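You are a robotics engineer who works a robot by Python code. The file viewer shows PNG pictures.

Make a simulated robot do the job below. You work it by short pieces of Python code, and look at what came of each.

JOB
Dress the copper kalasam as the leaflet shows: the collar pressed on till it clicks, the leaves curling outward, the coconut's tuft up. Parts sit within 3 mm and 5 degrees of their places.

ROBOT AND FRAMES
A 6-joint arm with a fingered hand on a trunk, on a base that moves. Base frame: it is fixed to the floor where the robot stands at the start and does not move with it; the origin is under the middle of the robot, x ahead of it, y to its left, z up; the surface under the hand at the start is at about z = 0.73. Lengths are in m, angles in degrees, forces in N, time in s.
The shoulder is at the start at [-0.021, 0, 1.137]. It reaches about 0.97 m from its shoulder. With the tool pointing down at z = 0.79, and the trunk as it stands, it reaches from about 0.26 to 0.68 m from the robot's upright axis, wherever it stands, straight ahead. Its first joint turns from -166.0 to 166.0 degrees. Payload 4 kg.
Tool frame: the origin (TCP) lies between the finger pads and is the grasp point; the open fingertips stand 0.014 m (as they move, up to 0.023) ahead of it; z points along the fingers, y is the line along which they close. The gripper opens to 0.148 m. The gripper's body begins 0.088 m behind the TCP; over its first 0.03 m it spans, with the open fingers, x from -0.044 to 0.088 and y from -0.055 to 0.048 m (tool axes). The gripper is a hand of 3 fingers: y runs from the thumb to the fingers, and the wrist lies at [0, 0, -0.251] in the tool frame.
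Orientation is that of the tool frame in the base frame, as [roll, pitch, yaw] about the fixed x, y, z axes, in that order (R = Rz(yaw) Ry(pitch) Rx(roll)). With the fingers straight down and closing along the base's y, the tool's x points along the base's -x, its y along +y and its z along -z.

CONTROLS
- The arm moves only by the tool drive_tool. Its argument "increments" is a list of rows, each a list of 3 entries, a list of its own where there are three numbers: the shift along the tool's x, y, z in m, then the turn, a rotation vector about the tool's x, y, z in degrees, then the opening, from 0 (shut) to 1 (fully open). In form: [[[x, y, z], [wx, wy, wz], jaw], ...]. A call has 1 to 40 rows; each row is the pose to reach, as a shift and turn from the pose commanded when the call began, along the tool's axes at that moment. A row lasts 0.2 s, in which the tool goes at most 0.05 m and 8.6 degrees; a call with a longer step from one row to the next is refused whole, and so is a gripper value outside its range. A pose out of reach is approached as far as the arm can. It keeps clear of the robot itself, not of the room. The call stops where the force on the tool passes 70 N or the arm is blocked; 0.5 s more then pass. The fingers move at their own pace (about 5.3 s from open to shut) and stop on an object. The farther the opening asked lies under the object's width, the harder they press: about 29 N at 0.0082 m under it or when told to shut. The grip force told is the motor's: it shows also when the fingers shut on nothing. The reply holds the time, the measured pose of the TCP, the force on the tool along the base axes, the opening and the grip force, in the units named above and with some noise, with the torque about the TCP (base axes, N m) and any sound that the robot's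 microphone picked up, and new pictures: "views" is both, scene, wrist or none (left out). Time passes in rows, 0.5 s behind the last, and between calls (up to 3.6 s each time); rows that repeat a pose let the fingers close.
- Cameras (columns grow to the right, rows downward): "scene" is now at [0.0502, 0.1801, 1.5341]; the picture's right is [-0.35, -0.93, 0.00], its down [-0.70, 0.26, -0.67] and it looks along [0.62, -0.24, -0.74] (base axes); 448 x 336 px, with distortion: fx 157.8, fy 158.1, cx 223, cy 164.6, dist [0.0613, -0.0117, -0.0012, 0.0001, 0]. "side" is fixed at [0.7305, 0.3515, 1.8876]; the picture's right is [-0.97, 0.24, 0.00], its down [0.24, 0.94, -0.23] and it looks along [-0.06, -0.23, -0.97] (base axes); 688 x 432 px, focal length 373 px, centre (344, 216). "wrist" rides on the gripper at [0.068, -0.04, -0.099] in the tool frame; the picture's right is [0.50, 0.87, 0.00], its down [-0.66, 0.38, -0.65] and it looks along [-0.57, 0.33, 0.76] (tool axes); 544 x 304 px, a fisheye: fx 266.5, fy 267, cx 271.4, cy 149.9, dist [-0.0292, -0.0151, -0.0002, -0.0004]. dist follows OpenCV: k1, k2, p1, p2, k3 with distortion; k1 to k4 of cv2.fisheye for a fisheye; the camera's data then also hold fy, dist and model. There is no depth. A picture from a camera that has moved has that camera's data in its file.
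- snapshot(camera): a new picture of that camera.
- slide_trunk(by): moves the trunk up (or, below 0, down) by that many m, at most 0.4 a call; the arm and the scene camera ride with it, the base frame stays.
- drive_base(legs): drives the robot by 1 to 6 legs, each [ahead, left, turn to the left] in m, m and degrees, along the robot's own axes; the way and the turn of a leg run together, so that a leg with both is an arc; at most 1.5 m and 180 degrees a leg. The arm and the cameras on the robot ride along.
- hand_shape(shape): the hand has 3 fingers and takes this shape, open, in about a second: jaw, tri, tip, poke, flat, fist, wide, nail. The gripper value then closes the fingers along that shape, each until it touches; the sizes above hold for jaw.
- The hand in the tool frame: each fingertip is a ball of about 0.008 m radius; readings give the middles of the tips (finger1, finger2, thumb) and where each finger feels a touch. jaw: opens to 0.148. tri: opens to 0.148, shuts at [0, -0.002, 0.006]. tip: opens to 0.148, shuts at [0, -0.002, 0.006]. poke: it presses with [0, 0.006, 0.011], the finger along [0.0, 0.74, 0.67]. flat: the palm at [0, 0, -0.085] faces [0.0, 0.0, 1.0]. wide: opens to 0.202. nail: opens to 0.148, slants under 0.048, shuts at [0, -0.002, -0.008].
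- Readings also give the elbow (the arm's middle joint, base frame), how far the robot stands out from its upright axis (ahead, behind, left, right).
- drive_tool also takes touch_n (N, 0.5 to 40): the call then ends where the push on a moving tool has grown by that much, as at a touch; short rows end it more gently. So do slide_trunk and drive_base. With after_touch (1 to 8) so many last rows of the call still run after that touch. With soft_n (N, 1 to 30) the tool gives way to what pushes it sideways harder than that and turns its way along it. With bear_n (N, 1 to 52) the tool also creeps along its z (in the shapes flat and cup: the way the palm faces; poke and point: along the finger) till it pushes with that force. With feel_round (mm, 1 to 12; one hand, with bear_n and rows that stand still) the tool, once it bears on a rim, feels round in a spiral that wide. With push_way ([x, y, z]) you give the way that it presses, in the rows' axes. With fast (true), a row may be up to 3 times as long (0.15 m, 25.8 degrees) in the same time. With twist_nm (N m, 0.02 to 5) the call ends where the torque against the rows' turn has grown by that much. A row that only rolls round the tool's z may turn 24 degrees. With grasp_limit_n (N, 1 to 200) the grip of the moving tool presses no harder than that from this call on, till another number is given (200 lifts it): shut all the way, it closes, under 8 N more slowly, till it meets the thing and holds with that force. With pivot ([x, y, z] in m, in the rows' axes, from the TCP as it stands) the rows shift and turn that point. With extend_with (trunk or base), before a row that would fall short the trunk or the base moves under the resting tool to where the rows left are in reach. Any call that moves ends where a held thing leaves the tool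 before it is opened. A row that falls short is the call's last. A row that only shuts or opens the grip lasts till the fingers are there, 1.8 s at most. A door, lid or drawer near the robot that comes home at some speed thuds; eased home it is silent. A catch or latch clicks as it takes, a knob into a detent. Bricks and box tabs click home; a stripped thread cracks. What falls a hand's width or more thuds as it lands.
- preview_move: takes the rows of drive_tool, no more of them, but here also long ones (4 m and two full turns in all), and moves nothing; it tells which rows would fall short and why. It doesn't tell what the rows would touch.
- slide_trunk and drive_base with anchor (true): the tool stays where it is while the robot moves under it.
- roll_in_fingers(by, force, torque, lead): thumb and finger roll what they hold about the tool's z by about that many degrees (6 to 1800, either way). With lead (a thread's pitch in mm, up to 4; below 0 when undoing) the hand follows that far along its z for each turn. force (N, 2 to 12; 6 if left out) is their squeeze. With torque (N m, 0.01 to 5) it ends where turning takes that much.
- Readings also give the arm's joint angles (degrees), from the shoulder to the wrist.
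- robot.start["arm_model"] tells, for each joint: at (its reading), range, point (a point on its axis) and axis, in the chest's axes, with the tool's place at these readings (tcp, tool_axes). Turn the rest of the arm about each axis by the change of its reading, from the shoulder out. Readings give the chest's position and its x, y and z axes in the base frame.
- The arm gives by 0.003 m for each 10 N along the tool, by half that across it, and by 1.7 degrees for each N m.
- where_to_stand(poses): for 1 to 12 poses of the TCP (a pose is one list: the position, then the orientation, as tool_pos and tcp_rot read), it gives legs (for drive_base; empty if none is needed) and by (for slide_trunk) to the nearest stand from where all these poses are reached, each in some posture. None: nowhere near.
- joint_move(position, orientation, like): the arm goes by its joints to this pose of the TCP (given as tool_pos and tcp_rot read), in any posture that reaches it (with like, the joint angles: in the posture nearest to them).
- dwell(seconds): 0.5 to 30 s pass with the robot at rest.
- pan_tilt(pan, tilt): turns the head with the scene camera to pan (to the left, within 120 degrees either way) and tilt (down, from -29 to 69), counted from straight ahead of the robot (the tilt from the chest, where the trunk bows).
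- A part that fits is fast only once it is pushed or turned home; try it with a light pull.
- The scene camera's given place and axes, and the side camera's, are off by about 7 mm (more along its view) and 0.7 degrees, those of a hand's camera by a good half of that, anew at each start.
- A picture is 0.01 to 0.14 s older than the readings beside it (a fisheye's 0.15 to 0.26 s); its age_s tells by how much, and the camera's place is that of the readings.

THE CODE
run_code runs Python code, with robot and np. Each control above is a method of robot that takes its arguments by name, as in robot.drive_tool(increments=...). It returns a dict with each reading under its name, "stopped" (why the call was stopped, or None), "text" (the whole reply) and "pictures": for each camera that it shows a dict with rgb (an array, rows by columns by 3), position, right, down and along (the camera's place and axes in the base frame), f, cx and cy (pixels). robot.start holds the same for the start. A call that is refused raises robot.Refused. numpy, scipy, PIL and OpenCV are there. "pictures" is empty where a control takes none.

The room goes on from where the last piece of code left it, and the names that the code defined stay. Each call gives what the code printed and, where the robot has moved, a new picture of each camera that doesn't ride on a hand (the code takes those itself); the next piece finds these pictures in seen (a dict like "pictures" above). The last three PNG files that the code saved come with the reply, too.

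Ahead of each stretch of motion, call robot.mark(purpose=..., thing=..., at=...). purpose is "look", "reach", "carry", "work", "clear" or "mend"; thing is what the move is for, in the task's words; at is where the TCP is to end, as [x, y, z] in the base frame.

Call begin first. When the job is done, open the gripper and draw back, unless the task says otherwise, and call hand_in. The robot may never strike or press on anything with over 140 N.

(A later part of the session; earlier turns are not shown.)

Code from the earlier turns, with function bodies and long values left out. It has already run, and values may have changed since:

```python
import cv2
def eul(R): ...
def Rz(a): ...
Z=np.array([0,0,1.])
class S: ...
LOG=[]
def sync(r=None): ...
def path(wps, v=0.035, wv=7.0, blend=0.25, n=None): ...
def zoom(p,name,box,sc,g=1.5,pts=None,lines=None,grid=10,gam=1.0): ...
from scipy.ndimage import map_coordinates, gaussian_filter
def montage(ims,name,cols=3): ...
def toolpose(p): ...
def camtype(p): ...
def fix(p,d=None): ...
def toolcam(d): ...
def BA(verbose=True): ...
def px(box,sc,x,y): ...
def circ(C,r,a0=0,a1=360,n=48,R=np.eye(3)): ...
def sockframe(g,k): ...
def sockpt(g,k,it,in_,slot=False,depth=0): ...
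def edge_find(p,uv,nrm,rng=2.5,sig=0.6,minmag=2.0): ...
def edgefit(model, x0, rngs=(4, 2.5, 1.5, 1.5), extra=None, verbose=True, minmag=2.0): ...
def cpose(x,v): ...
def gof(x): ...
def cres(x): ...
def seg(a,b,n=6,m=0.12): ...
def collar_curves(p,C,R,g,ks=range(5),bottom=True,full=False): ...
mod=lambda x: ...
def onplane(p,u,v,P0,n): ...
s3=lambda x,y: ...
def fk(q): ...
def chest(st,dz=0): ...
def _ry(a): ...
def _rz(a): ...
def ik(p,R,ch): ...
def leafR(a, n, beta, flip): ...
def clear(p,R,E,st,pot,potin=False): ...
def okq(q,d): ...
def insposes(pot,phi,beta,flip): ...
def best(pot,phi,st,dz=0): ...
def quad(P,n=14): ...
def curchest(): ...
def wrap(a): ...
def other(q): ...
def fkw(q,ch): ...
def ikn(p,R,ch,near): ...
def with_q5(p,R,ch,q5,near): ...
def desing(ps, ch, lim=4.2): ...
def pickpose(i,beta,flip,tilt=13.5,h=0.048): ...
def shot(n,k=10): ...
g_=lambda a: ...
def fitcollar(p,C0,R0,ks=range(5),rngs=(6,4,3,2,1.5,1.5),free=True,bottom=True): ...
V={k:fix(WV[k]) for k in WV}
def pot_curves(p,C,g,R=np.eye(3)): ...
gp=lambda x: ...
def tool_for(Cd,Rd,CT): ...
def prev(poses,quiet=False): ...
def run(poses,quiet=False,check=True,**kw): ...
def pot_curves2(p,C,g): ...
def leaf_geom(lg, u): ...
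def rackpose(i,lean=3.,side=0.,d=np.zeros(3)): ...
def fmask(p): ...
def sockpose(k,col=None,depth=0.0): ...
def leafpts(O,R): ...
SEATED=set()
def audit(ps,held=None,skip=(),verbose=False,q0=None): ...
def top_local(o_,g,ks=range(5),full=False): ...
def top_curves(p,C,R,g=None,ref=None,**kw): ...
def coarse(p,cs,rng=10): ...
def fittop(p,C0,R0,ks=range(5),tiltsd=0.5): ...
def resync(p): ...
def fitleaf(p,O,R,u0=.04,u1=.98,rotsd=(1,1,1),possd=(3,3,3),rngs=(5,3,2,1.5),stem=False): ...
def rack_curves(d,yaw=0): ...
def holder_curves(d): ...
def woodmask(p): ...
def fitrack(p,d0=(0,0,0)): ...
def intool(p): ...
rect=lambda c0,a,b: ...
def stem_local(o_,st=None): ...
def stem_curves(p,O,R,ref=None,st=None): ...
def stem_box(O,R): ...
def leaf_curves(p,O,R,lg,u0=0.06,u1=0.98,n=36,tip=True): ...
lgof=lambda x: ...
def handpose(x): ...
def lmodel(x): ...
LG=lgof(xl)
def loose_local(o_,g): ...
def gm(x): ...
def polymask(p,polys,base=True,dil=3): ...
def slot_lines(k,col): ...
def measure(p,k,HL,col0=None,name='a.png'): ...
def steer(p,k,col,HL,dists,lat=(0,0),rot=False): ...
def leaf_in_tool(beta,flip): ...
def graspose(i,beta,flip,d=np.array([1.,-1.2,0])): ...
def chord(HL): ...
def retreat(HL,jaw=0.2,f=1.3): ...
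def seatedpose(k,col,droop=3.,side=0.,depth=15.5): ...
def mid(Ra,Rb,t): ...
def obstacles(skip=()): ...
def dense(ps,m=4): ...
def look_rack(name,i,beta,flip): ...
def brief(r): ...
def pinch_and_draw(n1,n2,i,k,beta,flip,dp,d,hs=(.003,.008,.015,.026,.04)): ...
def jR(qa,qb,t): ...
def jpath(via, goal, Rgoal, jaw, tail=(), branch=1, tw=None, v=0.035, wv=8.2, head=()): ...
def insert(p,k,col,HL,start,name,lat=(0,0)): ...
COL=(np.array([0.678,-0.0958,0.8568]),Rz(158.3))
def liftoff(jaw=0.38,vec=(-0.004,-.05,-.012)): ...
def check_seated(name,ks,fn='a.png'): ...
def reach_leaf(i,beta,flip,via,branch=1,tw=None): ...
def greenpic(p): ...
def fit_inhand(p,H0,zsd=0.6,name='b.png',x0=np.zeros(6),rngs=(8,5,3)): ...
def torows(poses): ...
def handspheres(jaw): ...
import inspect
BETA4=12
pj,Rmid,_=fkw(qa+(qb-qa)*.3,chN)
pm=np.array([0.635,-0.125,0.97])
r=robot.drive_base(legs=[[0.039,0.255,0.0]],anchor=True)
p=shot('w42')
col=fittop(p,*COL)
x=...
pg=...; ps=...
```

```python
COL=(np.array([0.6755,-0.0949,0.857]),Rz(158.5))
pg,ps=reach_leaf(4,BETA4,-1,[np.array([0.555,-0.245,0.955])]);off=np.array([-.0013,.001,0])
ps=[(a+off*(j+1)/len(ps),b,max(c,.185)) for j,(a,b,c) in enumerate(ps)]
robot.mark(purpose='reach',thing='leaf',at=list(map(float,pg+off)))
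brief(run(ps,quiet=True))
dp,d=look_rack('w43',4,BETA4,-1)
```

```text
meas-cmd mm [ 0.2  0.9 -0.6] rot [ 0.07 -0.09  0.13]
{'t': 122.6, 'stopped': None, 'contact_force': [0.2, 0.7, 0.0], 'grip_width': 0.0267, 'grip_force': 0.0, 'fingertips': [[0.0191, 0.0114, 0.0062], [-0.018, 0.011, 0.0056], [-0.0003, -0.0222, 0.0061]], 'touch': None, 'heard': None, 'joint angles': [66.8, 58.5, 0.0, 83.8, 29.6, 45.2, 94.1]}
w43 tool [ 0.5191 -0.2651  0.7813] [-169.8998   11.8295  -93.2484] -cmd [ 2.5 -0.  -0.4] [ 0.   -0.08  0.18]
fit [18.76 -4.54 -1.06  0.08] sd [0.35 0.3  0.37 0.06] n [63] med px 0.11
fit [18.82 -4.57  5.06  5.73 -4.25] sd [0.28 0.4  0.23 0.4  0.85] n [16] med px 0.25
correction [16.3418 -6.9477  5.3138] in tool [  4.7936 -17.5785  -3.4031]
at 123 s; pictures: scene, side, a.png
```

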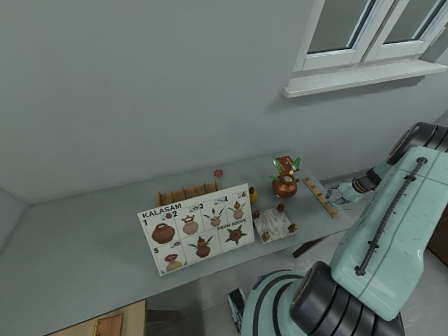

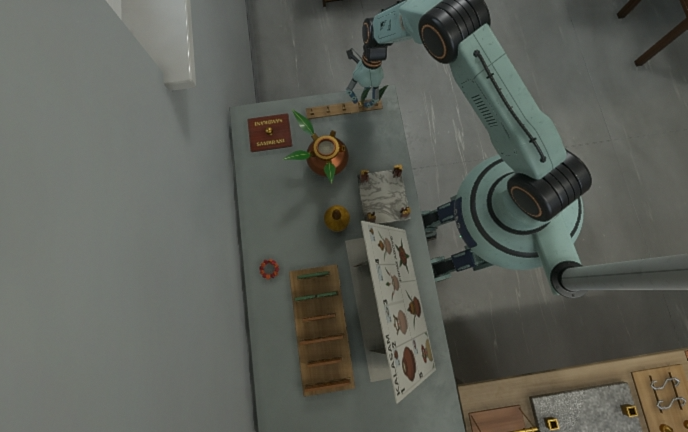

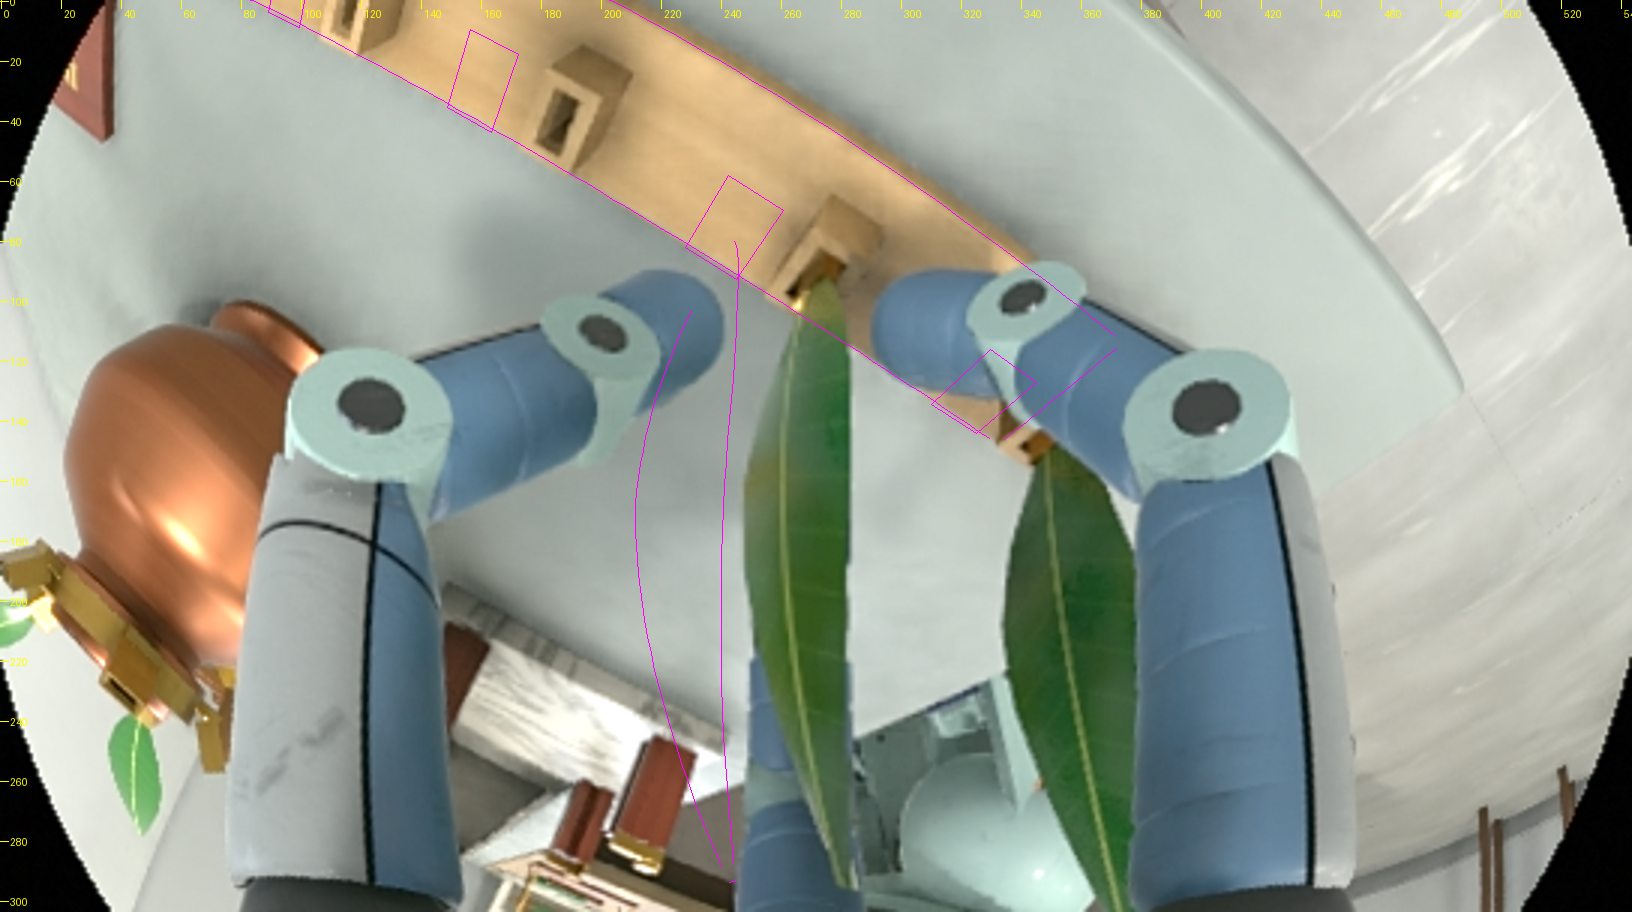

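```python
p=V['w43'];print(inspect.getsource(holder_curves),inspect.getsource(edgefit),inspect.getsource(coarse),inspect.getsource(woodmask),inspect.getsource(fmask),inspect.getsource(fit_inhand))
d0=np.array([0,-.5,0.]);p['raw'].pop('mask',None)
d0=d0+coarse(p,rack_curves(d0)+leaf_curves(p,*rackpose(4,5.7,0,d0),LG,n=60),8)*1e3;print(d0)
zoom(p,'a.png',(100,0,444,304),4,grid=20,g=2,gam=.8,lines=leaf_curves(p,*rackpose(4,5.7,0,d0),LG)+leaf_curves(p,*rackpose(5,5.7,0,d0),LG)+rack_curves(d0)+holder_curves(d0))
```

```text
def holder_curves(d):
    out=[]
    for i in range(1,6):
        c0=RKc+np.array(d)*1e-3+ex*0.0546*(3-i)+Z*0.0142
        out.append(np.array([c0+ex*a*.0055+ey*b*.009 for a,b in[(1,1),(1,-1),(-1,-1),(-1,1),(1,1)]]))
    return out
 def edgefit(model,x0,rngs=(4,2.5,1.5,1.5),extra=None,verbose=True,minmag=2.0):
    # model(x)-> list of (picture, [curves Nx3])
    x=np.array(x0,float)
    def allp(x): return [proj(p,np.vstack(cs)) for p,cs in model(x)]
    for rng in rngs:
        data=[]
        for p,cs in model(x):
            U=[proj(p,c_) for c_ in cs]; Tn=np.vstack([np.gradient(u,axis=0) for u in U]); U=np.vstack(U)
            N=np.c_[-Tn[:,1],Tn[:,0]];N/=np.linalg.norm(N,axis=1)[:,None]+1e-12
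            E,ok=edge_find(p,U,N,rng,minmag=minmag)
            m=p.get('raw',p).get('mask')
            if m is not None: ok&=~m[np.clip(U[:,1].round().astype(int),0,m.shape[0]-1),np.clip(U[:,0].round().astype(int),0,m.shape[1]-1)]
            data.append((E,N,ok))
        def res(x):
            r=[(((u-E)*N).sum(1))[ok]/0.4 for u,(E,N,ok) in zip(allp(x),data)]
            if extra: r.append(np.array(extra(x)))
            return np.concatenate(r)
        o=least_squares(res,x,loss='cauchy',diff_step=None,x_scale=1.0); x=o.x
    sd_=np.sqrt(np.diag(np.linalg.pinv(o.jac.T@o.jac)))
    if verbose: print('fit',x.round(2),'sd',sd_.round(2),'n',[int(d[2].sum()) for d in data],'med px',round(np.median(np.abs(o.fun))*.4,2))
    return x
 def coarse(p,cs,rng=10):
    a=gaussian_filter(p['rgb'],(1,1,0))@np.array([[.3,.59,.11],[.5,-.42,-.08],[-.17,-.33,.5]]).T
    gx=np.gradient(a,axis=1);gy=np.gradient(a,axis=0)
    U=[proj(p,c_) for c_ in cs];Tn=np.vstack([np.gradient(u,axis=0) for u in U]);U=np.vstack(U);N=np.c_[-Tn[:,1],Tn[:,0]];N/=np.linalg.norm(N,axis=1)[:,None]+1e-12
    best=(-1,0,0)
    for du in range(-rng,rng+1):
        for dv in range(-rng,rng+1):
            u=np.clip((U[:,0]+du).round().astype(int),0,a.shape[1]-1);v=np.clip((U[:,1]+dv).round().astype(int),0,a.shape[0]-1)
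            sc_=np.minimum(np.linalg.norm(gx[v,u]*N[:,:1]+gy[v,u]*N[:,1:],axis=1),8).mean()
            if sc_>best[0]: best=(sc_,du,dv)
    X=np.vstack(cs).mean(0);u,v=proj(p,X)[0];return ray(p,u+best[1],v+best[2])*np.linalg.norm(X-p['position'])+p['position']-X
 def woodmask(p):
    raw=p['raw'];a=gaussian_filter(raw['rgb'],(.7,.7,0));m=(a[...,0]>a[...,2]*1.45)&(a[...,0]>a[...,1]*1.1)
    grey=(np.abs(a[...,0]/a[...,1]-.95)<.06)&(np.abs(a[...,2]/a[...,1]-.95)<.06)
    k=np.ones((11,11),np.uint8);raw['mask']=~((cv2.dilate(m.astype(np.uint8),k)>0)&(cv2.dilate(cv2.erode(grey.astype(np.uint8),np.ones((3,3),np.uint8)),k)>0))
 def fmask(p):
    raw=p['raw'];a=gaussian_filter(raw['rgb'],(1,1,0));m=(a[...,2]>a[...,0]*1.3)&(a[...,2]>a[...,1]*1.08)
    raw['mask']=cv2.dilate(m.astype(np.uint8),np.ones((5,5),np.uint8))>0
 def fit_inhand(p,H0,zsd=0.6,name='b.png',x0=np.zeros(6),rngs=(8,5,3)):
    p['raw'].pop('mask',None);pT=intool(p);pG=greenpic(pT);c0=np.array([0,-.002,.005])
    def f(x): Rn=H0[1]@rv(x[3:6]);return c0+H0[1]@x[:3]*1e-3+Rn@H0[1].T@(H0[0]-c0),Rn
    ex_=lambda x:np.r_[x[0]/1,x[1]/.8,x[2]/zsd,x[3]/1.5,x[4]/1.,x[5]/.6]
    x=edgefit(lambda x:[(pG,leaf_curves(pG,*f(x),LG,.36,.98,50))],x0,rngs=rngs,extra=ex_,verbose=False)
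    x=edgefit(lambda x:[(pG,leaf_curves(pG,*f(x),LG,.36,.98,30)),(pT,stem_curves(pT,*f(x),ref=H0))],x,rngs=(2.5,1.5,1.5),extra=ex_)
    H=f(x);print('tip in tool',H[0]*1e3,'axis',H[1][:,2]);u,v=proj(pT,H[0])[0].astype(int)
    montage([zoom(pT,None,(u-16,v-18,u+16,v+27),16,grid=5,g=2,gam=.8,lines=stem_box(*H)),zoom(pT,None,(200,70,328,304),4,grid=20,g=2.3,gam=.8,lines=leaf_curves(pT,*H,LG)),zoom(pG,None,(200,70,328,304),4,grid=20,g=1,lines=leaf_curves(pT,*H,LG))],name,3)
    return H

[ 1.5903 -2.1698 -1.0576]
at 123 s; pictures: a.png
```

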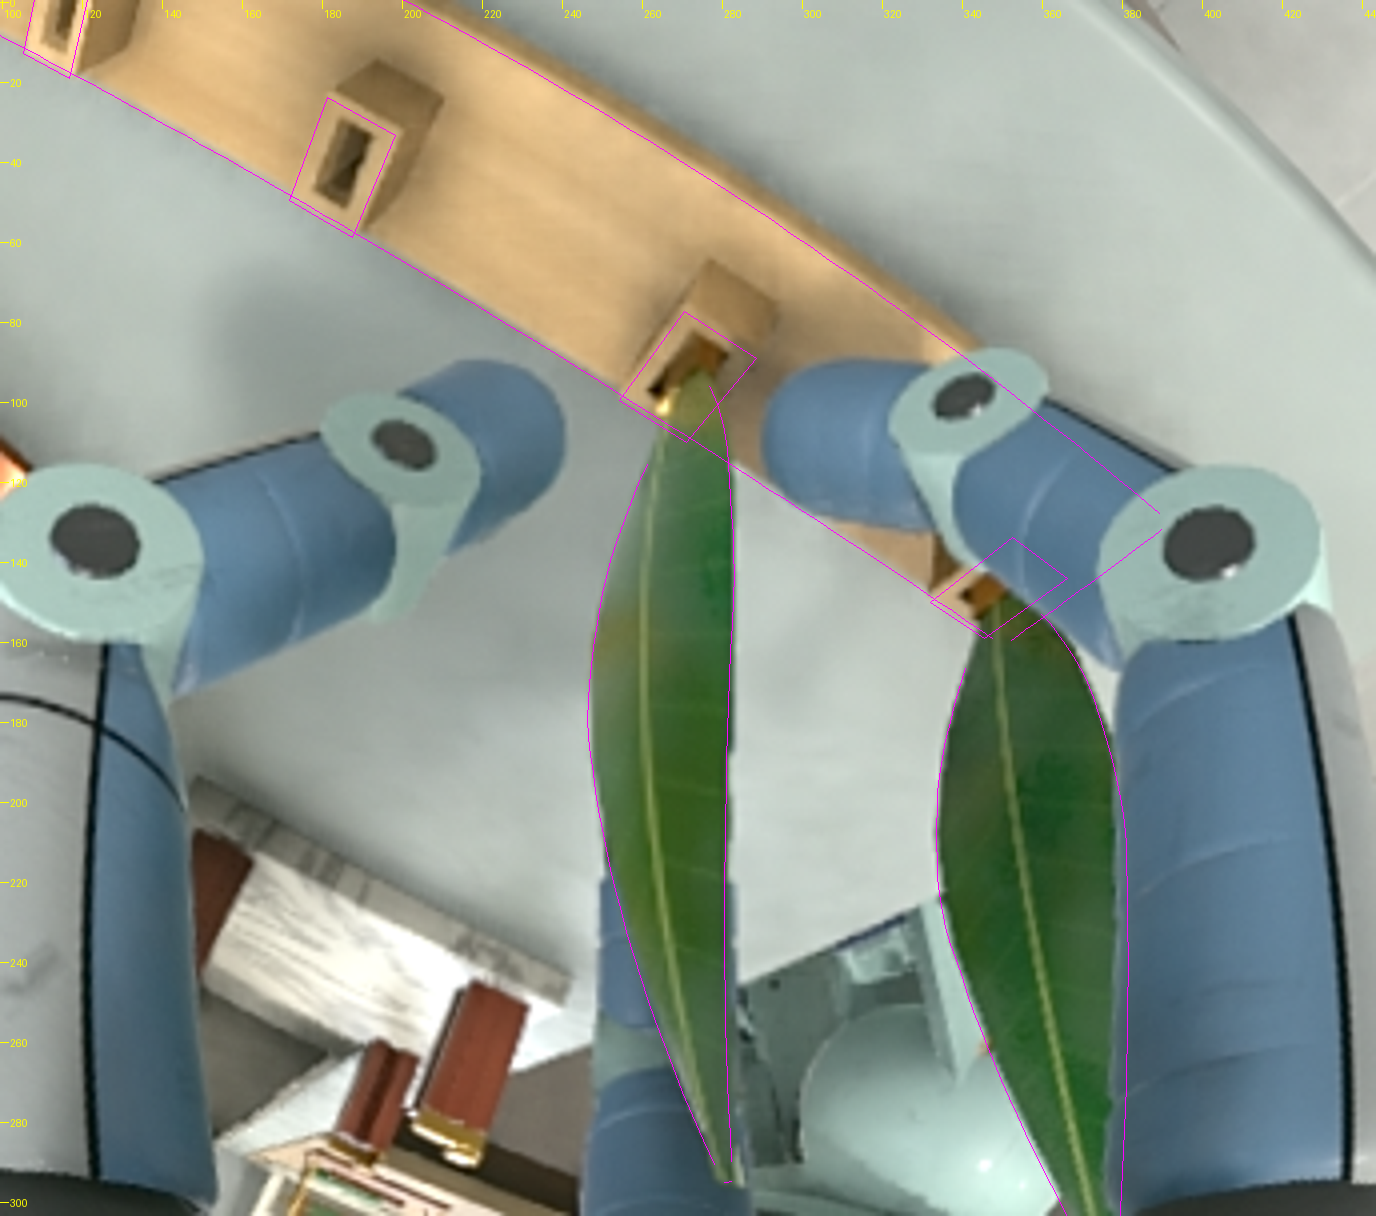

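```python
def holder_dense(d):
    out=[]
    for h in holder_curves(d):
        for a,b in zip(h[:-1],h[1:]): out.append(a+(b-a)*np.linspace(.15,.85,8)[:,None])
    return out
def fitrack(p,d0=(0,0,0)):
    d0=np.array(d0,float);woodmask(p);q=dict(p);q['raw']=dict(p['raw']);fmask(q)
    a=gaussian_filter(p['rgb'],(.7,.7,0));q['raw']['mask']|=cv2.dilate(((a[...,1]>a[...,0]*1.15)&(a[...,1]>a[...,2]*1.15)).astype(np.uint8),np.ones((5,5),np.uint8))>0
    x=edgefit(lambda x:[(p,rack_curves(x[:3],x[3])),(q,holder_dense(x[:3]))],[*d0,0],rngs=(2.5,2,1.5,1.5),extra=lambda x:np.r_[x[3]/.3,(x[:3]-d0)/1.5]);fmask(p);return x[:3]
d=fitrack(p,d0);p['raw'].pop('mask',None);tp,tR=toolpose(p)
x=edgefit(lambda x:[(p,leaf_curves(p,*rackpose(4,x[3],x[4],x[:3]),LG,.06,.98,50))],[*d,5.7,0],rngs=(4,2.5,1.5),extra=lambda x:np.r_[(x[:3]-d)/.4,(x[3]-5.7)/.5,x[4]/1.])
dp=tool_for(*rackpose(4,6.2,x[4],x[:3]),leaf_in_tool(BETA4,-1))[0]-tp;d=x[:3];print(dp*1e3,tR.T@dp*1e3)
```

```text
fit [ 1.88 -1.48 -2.84  0.09] sd [0.08 0.13 0.15 0.06] n [53, 67] med px 0.17
fit [ 1.76 -3.38 -0.53  5.94  0.3 ] sd [0.15 0.36 0.16 0.26 0.45] n [94] med px 0.27
[-0.4613 -2.9469 -0.0948] [ 2.9247  0.1986 -0.5592]
at 123 s; pictures: none, as the robot has not moved
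```

```python
d=np.array([1.85,-1.9,-2.3]);dp=tool_for(*rackpose(4,6.2,0.2,d),leaf_in_tool(BETA4,-1))[0]-tp;print(dp*1e3)
HL=pinch_and_draw('w44','w45',4,0,BETA4,-1,dp,d)
```

```text
[-0.3755 -1.5325 -1.8688]
meas-cmd mm [ 1.  -0.2  0.2] rot [ 0.07 -0.09  0.23]
{'t': 124.5, 'stopped': None, 'contact_force': [0.0, 0.7, 0.2], 'grip_width': 0.0008, 'grip_force': 28.6, 'fingertips': [[0.0037, 0.0047, 0.0057], [-0.0064, 0.004, 0.0048], [0.0, -0.0082, 0.0052]], 'touch': [None, None, [0.0005, -0.0028, 0.0061]], 'heard': None, 'joint angles': [66.9, 58.8, 0.0, 83.4, 29.5, 45.4, 94.1]}
w44 tool [ 0.5165 -0.2672  0.7804] [-169.9563   11.8814  -93.2047] -cmd [ 0.2 -1.1 -0. ] [ 0.06 -0.03  0.24]
fit [ 1.59 -3.05 -2.3  -0.01] sd [0.12 0.19 0.23 0.08] n [38, 50] med px 0.13
expected [ 8.7308 -1.665  43.3194] [ 7.9006  0.1    42.1696]
meas-cmd mm [-0.5 -0.7 -0.1] rot [ 0.07 -0.09  0.13]
{'t': 126.0, 'stopped': None, 'contact_force': [-0.2, 0.5, -0.5], 'grip_width': 0.0007, 'grip_force': 29.1, 'fingertips': [[0.0037, 0.0047, 0.0057], [-0.0064, 0.004, 0.0048], [0.0, -0.0082, 0.0052]], 'touch': [None, None, [0.0001, -0.0029, 0.0044]], 'heard': None, 'joint angles': [67.6, 54.1, 0.0, 85.3, 28.1, 48.0, 95.4]}
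w45 tool [ 0.5151 -0.2671  0.8198] [-169.9335   11.8592  -93.2786] -cmd [ 0.9 -1.2 -0.6] [ 0.03 -0.05  0.16]
fit [ 0.14  1.96  2.67  0.68 -0.02 -2.36] sd [0.45 0.22 0.15 0.34 0.52 0.28] n [60, 37] med px 0.17
tip in tool [ 8.0602  0.613  40.6049] axis [-0.2081 -0.0752 -0.9752]
at 126 s; pictures: scene, side, b.png
```

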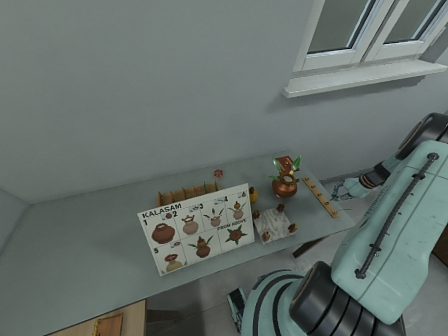

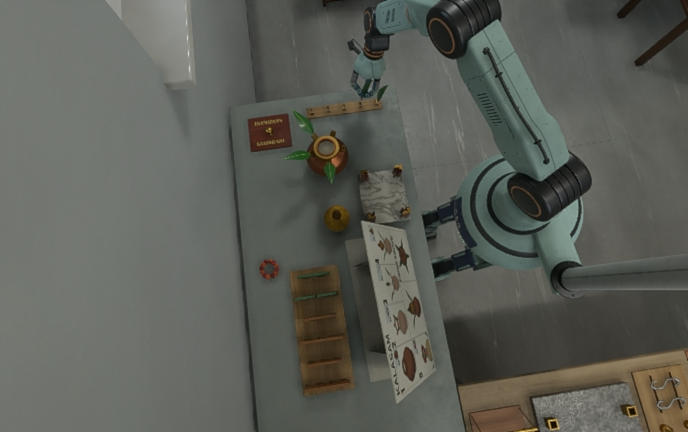

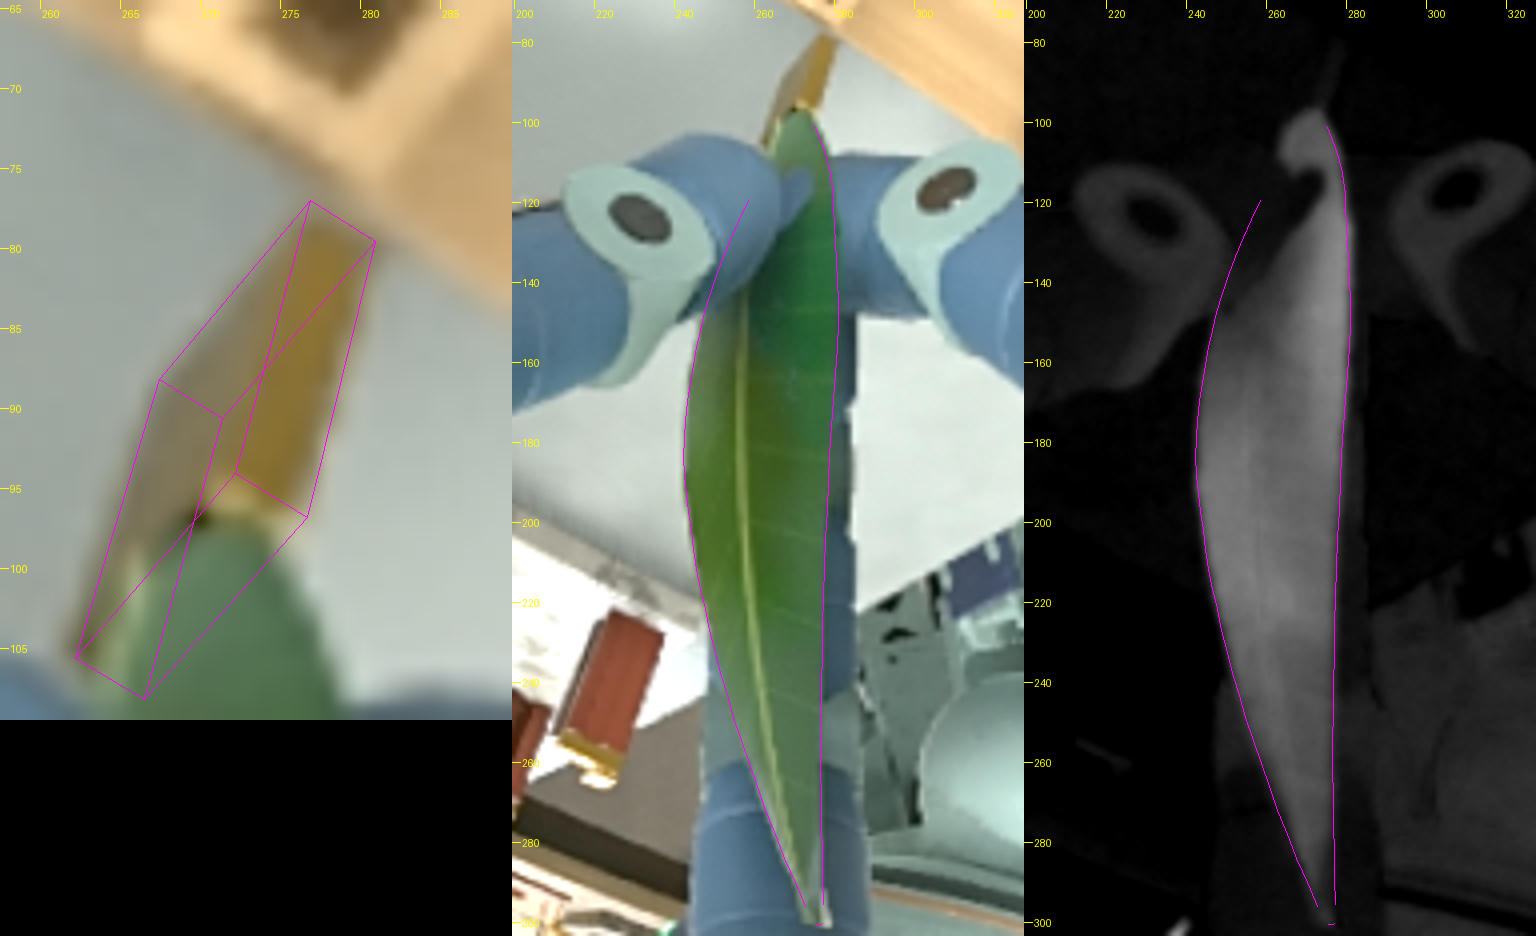

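```python
k=0;pp,Rp=tool_for(*sockpose(k,depth=-0.012),HL);aS=sockpose(k)[1][:,2];print(pp,eul(Rp),pp-.251*Rp[:,2])
ps=jpath([np.array([0.53,-0.215,0.895])],pp+aS*0.008+Z*0.008,Rp,0,tail=[(pp,Rp,0)]);audit(dense(ps),held=HL);print(len(ps));prev(ps)
pe,Re=tool_for(*sockpose(k,depth=0.02),HL);prev(ps+[((pp+pe)/2,Re,0),(pe,Re,0)])
audit([(pe,Re,0),(pe,Re,.38),(pe+Re@[-.004,-.05,-.012],Re,.38)],verbose=True);prev(ps+[((pp+pe)/2,Re,0),(pe,Re,0),(pe+Re@[-.004,-.045,-.016],Re,.38)])
```

```text
[ 0.5944 -0.0637  0.9048] [-136.8428    7.2209 -101.2609] [ 0.4216 -0.0528  1.0865]
rows 40 max step [1. 1. 0. 2. 3. 1. 3.] min [58. 29.  0. 85. 28. 45. 23.] max [ 74.  54.   0. 139. 117.  55.  95.] end [ 58.  31.   0. 139. 117.  45.  23.]
close: [('held', 'pot', 7, 39), ('hand', 'pot', 35, 39), ('hand', 'L5', 40, 0)]
10
every row is in reach
every row is in reach
0 [ 0.613 -0.071  0.88 ] [ 55.  36.   0. 135. 121.  45.  21.] 0.346
1 [ 0.613 -0.071  0.88 ] [ 55.  36.   0. 135. 121.  45.  21.] 0.346
2 [ 0.64  -0.078  0.923] [ 53.  29.   0. 133. 114.  41.  33.] 0.36
rows 3 max step [12. 18.  0. 50. 93.  5. 74.] min [53. 29.  0. 85. 28. 41. 21.] max [ 68.  54.   0. 135. 121.  48.  95.] end [ 53.  29.   0. 133. 114.  41.  33.]
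close: [('hand', 'pot', 4, 0), ('hand', 'S4', 34, 2)]
every row is in reach
at 126 s; pictures: scene, side
```

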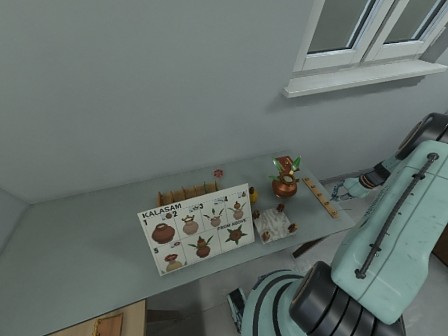

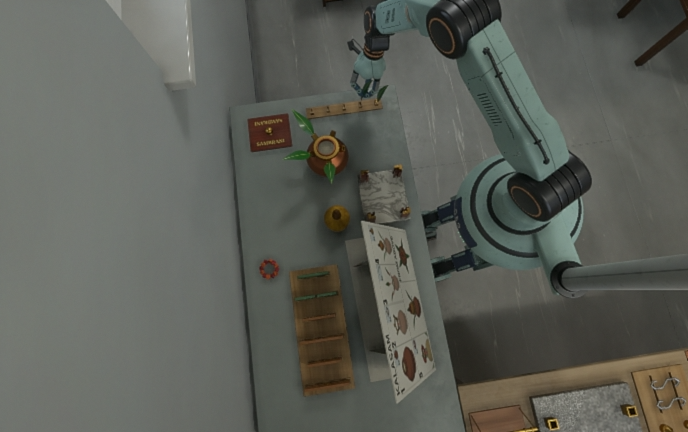

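```python
brief(run(ps,quiet=True));p=shot('w46');col=measure(p,k,HL)
```

```text
meas-cmd mm [0.9 0.8 1.4] rot [ 0.11  0.14 -0.02]
{'t': 128.4, 'stopped': None, 'contact_force': [0.9, 0.6, 0.6], 'grip_width': 0.0007, 'grip_force': 29.5, 'fingertips': [[0.0037, 0.0047, 0.0057], [-0.0064, 0.004, 0.0048], [0.0, -0.0082, 0.0052]], 'touch': [None, None, [0.0003, -0.0028, 0.0059]], 'heard': None, 'joint angles': [57.9, 30.4, 0.0, 139.1, 116.8, 45.1, 23.3]}
w46 tool [ 0.5948 -0.0623  0.9056] [-136.9716    7.3943 -101.2233] -cmd [0.4 1.5 0.8] [0.19 0.09 0.05]
fit [675.05 -96.17 856.28   0.05   0.07   0.71] sd [0.33 0.18 0.38 0.19 0.23 0.14] n [146] med px 0.14
collar [675.0451 -96.1749 856.2786] [ -0.0251  -0.0807 159.2127]
stem tip in socket frame (t,n,axis) mm [ 3.72 -0.61 13.23] rot [ 0.07  0.31 -0.59]
at 128 s; pictures: scene, side, a.png
```

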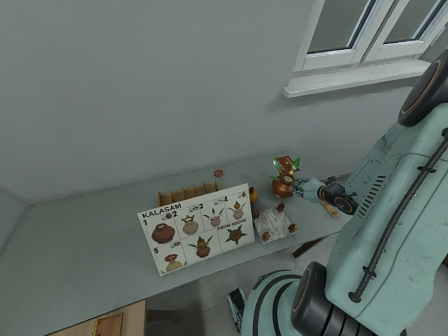

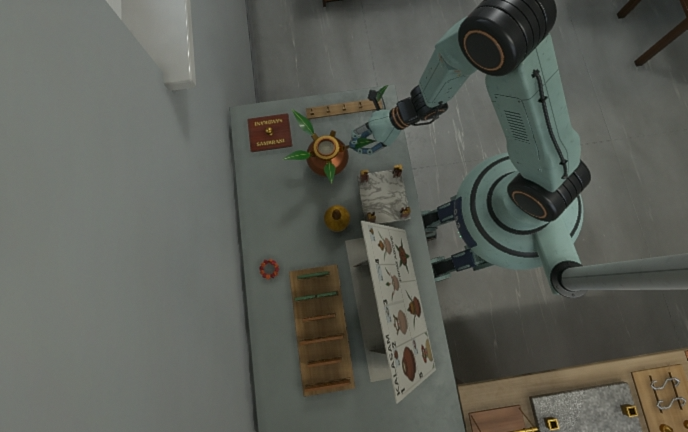

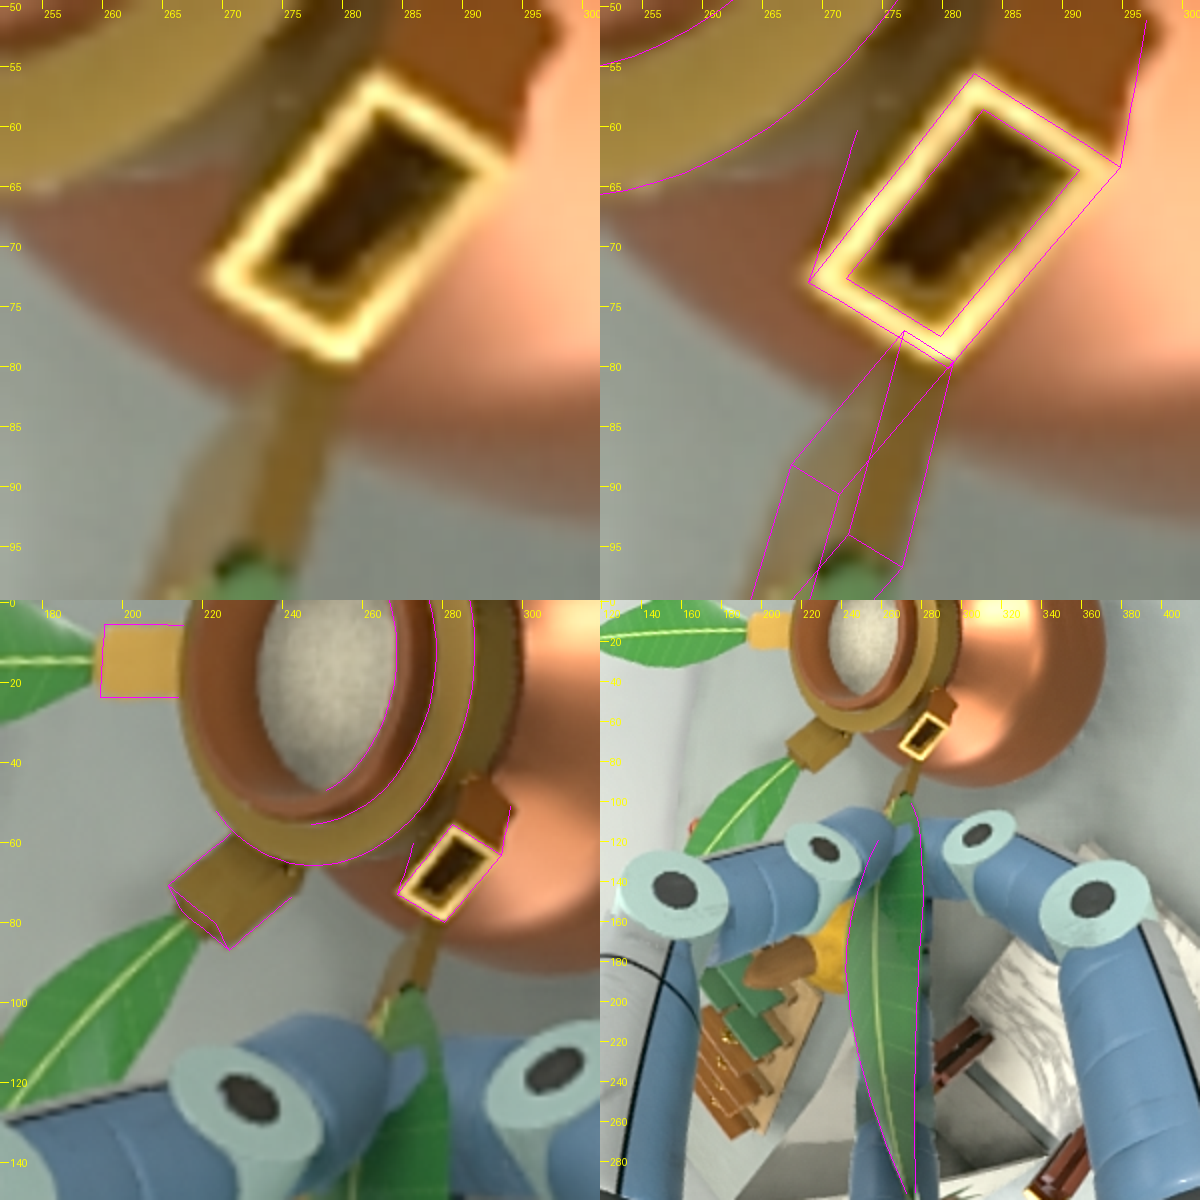

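```python
COL=(COL[0],Rz(158.9))
brief(run(steer(p,k,col,HL,[10,6,3.5]),quiet=True));p=shot('w47');col=measure(p,k,HL,(col[0],COL[1]))
```

```text
meas-cmd mm [-0.4 -0.2  0.3] rot [ 0.11  0.14 -0.02]
{'t': 129.3, 'stopped': None, 'contact_force': [0.2, -0.3, -0.1], 'grip_width': 0.0007, 'grip_force': 28.7, 'fingertips': [[0.0037, 0.0047, 0.0057], [-0.0064, 0.004, 0.0048], [0.0, -0.0082, 0.0052]], 'touch': [None, None, [0.0, -0.0026, 0.006]], 'heard': None, 'joint angles': [58.0, 32.3, 0.0, 137.6, 117.2, 45.3, 22.7]}
w47 tool [ 0.5987 -0.0692  0.8979] [-137.0314    7.4433 -101.2223] -cmd [0.4 0.  1.1] [0.25 0.14 0.06]
fit [676.41 -97.47 856.01  -0.05  -0.01   0.22] sd [0.34 0.2  0.38 0.19 0.22 0.14] n [148] med px 0.15
collar [676.4144 -97.4666 856.0113] [  0.0386   0.0308 159.1181]
stem tip in socket frame (t,n,axis) mm [-0.7   0.53  4.79] rot [ 0.25  0.17 -0.57]
at 129 s; pictures: scene, side, a.png
```

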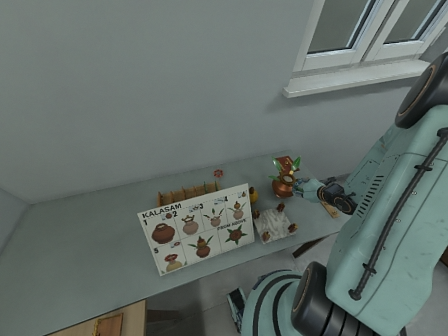

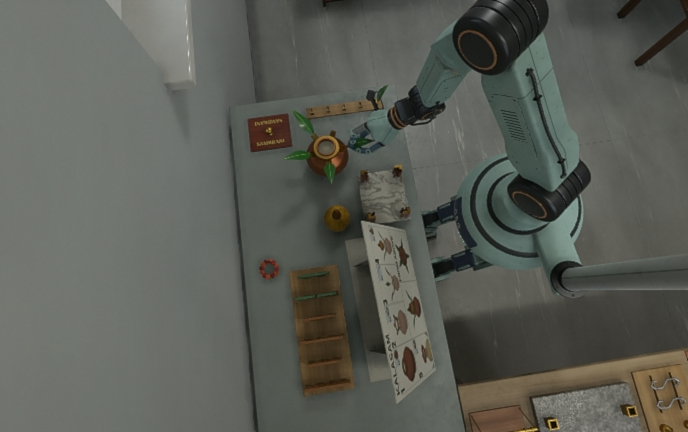

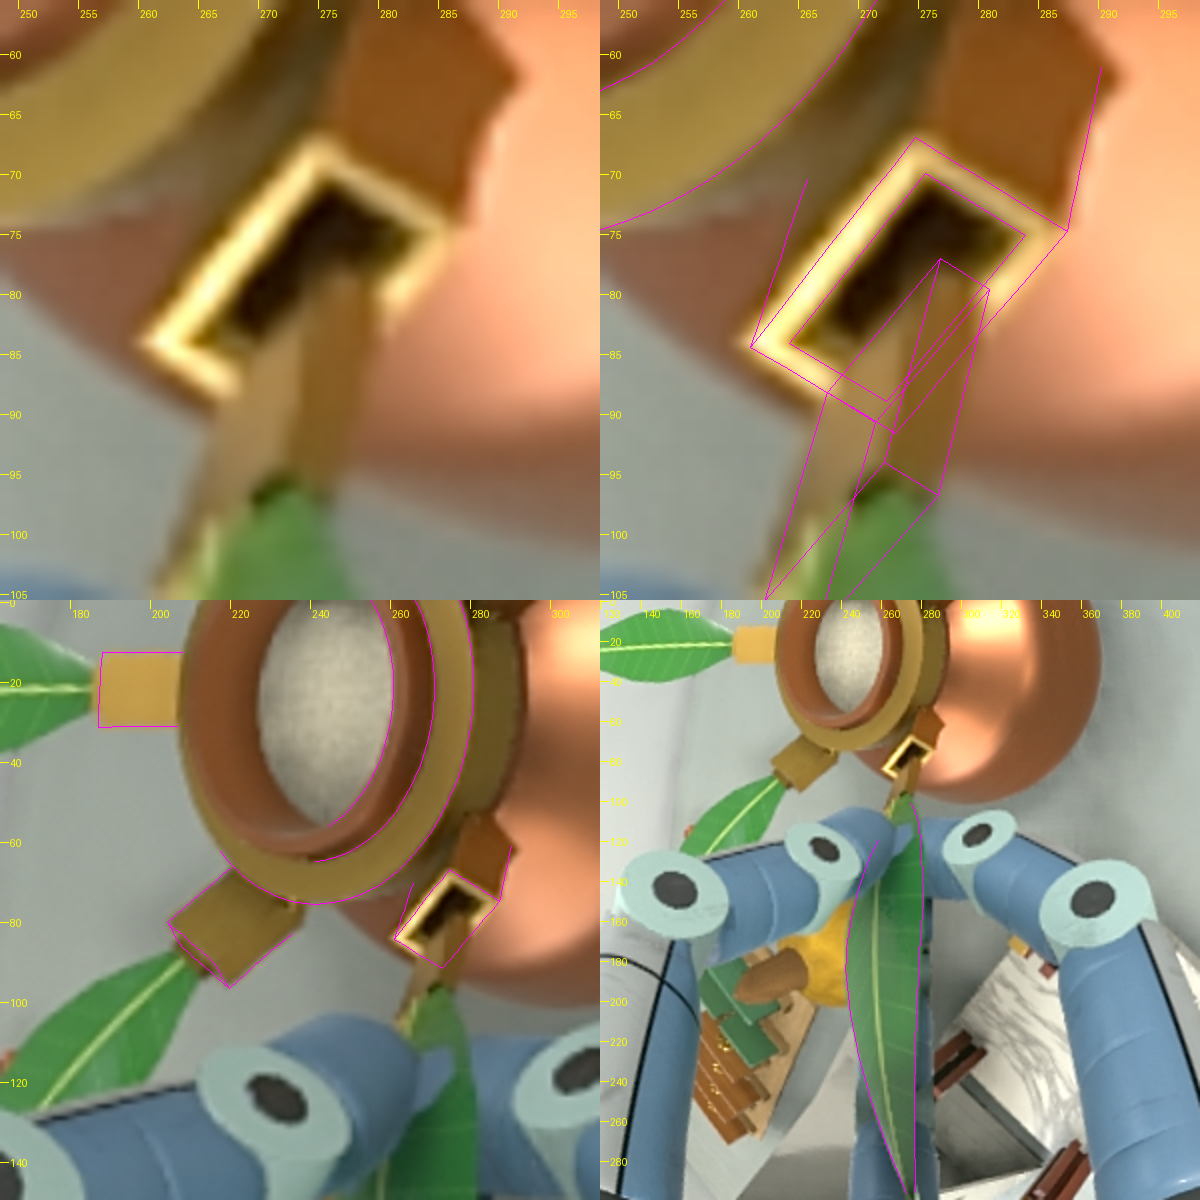

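```python
p,col=insert(p,k,col,HL,2.5,'w48',lat=(-0.2,-0.1))
```

```text
meas-cmd mm [-3.9  1.9  5.2] rot [ 0.07 -0.06 -0.04]
synced; stopped: stopped in row 10: the force on the tool changed by as much as was asked; the commanded pose now lies on the row's line, as far along as the tool got
{'t': 131.9, 'stopped': "stopped in row 10: the force on the tool changed by as much as was asked; the commanded pose now lies on the row's line, as far along as the tool got", 'contact_force': [-0.8, 0.5, -0.1], 'grip_width': 0.0008, 'grip_force': 28.8, 'fingertips': [[0.0037, 0.0047, 0.0057], [-0.0064, 0.004, 0.0048], [0.0001, -0.007, 0.0052]], 'touch': [None, None, [0.0003, -0.0035, 0.0058]], 'heard': None, 'joint angles': [56.4, 35.0, 0.0, 135.5, 119.4, 45.4, 21.8]}
w48 tool [ 0.6096 -0.0719  0.8827] [-136.9335    7.2652 -101.2249] -cmd [ 0.1  0.6 -0.3] [0.06 0.08 0.05]
fit [675.13 -95.97 856.22   0.04  -0.13   0.33] sd [0.26 0.18 0.33 0.17 0.21 0.12] n [161] med px 0.19
collar [675.1251 -95.9703 856.2157] [ -0.0781   0.1043 159.2269]
stem tip in socket frame (t,n,axis) mm [ -0.34  -0.04 -15.18] rot [ 0.2   0.46 -0.5 ]
at 132 s; pictures: scene, side, a.png
```

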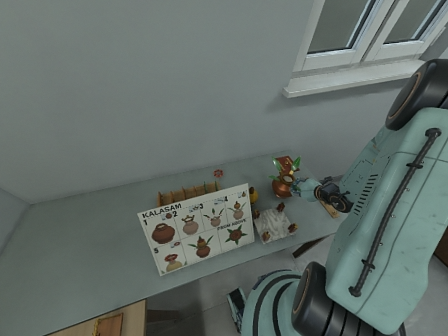

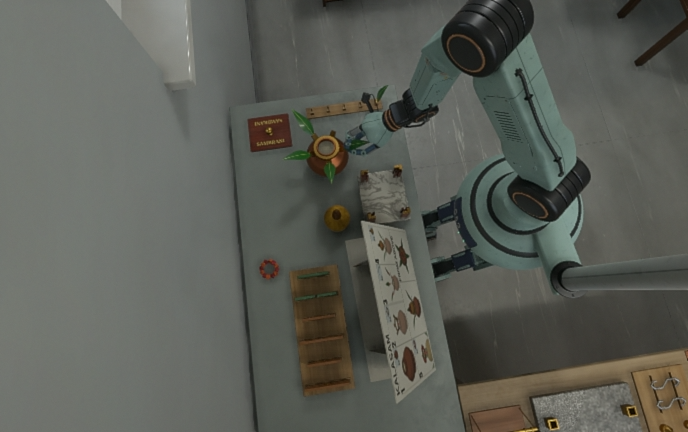

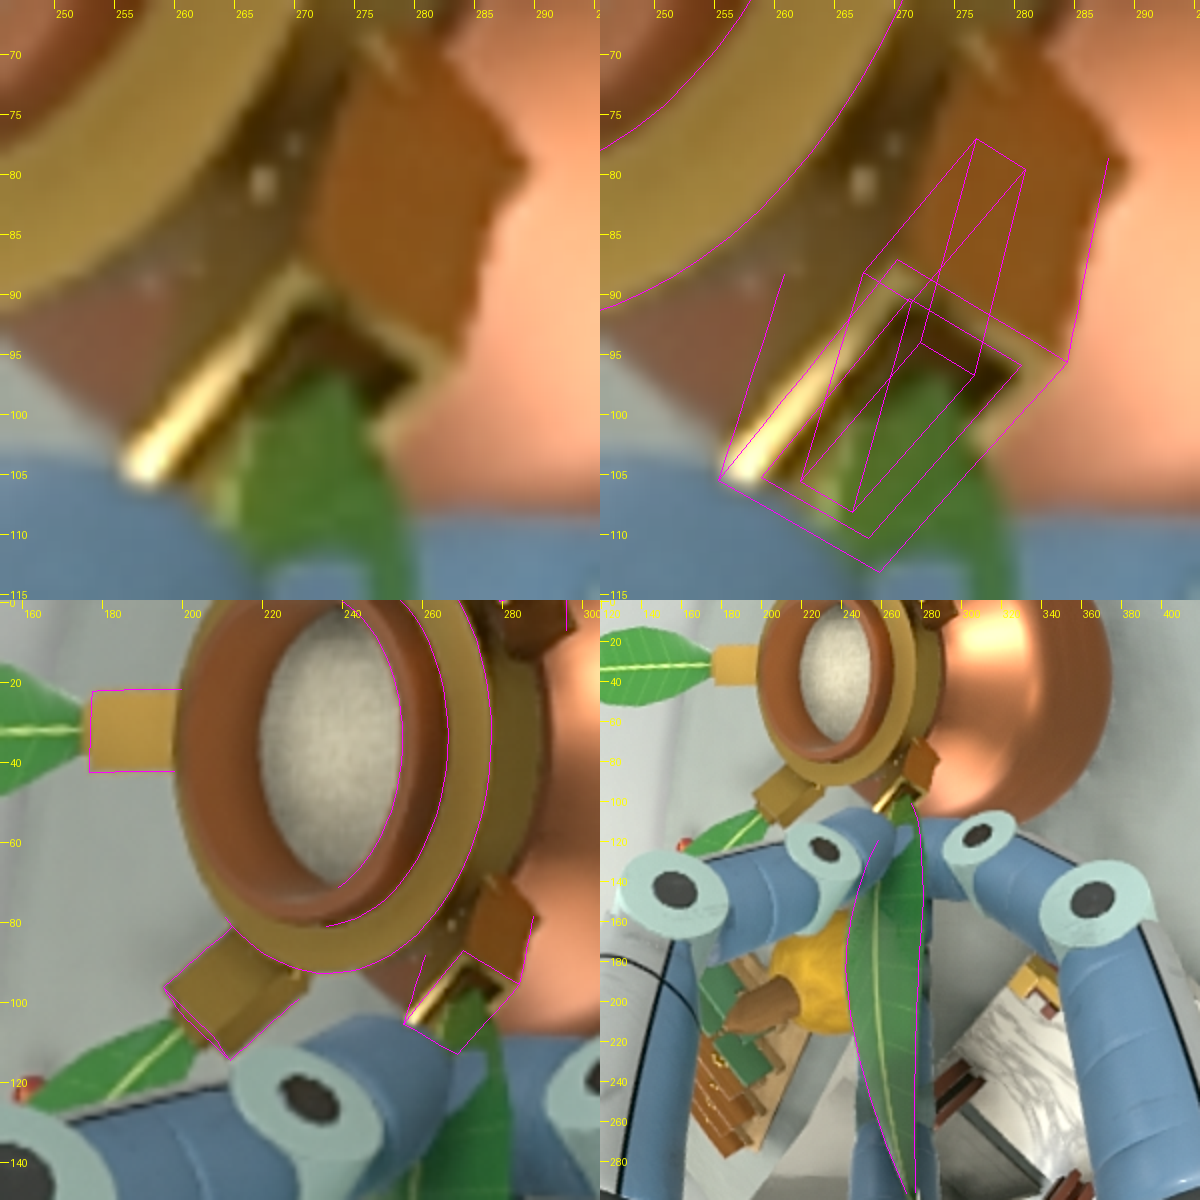

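```python
COL=(np.array([0.6753,-0.096,0.8563]),Rz(159.0))
SEATED.add(0);resync(p);ps=liftoff();audit(dense(ps)[3:],skip=('pot',))
def minclear(ps,key):
    o=obstacles()[key];m=9
    for (p_,R_,j_) in ps:
        H=handspheres(j_);C=H[:,:3]@R_.T+p_;m=min(m,(np.linalg.norm(C[:,None]-o[:,:3],axis=2)-o[:,3]-H[:,3:4]).min())
    return m
for vec in [(-.004,-.05,-.012),(-.008,-.05,-.012),(-.006,-.05,-.02),(0,-.05,-.012)]:
    print(vec,minclear(dense(liftoff(vec=vec))[7:],'S0'),minclear(dense(liftoff(vec=vec)),'pot'))
```

```text
rows 21 max step [0. 1. 0. 0. 1. 0. 1.] min [ 54.  28.   0. 133. 113.  41.  22.] max [ 56.  35.   0. 136. 120.  45.  34.] end [ 54.  28.   0. 133. 113.  41.  34.]
close: [('hand', 'S0', 6, 10), ('hand', 'S4', 37, 15)]
(-0.004, -0.05, -0.012) 0.006394653601014176 0.02036180991673931
(-0.008, -0.05, -0.012) 0.005927646226877305 0.02036180991673931
(-0.006, -0.05, -0.02) 0.006379360562672657 0.02036180991673931
(0, -0.05, -0.012) 0.005053441242219467 0.02036180991673931
at 132 s; pictures: none, as the robot has not moved
```

```python
robot.mark(purpose='clear',thing='leaf',at=list(map(float,ps[-1][0])));brief(run(ps,quiet=True));p=check_seated('w49',[0,2,3,4])
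pg,ps=reach_leaf(5,0,-1,[np.array([0.58,-0.17,0.965]),np.array([0.47,-0.25,0.93])]);audit(dense(ps));print(len(ps))
for a in ps: print(a[0],eul(a[1]).round(0),round(a[2],2),round(minclear([a],'S0')*1e3),round(minclear([a],'L5')*1e3))
```

```text
meas-cmd mm [ 1.  -1.7 -0.9] rot [ 0.01 -0.14 -0.19]
{'t': 134.5, 'stopped': None, 'contact_force': [1.7, -0.2, -0.5], 'grip_width': 0.0581, 'grip_force': 0.0, 'fingertips': [[0.0305, 0.0176, 0.0059], [-0.0303, 0.0172, 0.0055], [0.0, -0.0353, 0.0049]], 'touch': None, 'heard': None, 'joint angles': [54.0, 28.6, 0.0, 132.8, 113.1, 40.7, 33.6]}
w49 tool [ 0.637  -0.0793  0.9256] [-136.9443    7.3711 -101.3289] -cmd [-0.1 -0.5 -0.2] [ 0.11 -0.01 -0.1 ]
rows 64 max step [1. 1. 0. 1. 3. 1. 3.] min [ 54.  27.   0. 101.  32.  25.  34.] max [ 77.  52.   0. 133. 113.  46.  84.] end [ 69.  52.   0. 101.  38.  25.  82.]
close: [('hand', 'L5', 3, 63), ('hand', 'S0', 28, 0), ('hand', 'table', 34, 63)]
16
[ 0.6319 -0.0905  0.9331] [-138.    8. -101.] 0.37 29 188
[ 0.6211 -0.1131  0.9474] [-140.    8.  -99.] 0.36 39 178
[ 0.6066 -0.1358  0.9575] [-142.    8.  -98.] 0.35 50 167
[ 0.5895 -0.158   0.9628] [-144.    9.  -97.] 0.33 66 155
[ 0.5701 -0.1793  0.9632] [-147.    8.  -97.] 0.32 85 142
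[ 0.5488 -0.1982  0.9592] [-149.    8.  -96.] 0.31 105 126
[ 0.5268 -0.216   0.9535] [-151.    8.  -96.] 0.3 128 109
[ 0.5039 -0.2315  0.9453] [-153.    7.  -96.] 0.29 150 90
[ 0.4807 -0.2448  0.9351] [-156.    7.  -95.] 0.28 172 72
[ 0.4581 -0.2516  0.9193] [-160.    5.  -95.] 0.26 189 54
[ 0.4393 -0.2547  0.898 ] [-165.    3.  -95.] 0.24 201 38
[ 0.4298 -0.2561  0.8723] [-169.    1.  -96.] 0.22 203 21
[ 0.4378 -0.2572  0.8461] [-170.    0.  -96.] 0.21 197 11
[ 0.4499 -0.2584  0.8199] [-170.    0.  -96.] 0.2 189 8
[ 0.4599 -0.2594  0.7928] [-170.    0.  -96.] 0.18 182 5
[ 0.4636 -0.2597  0.7819] [-170.    0.  -96.] 0.17 179 3
at 135 s; pictures: scene, side, a.png
```

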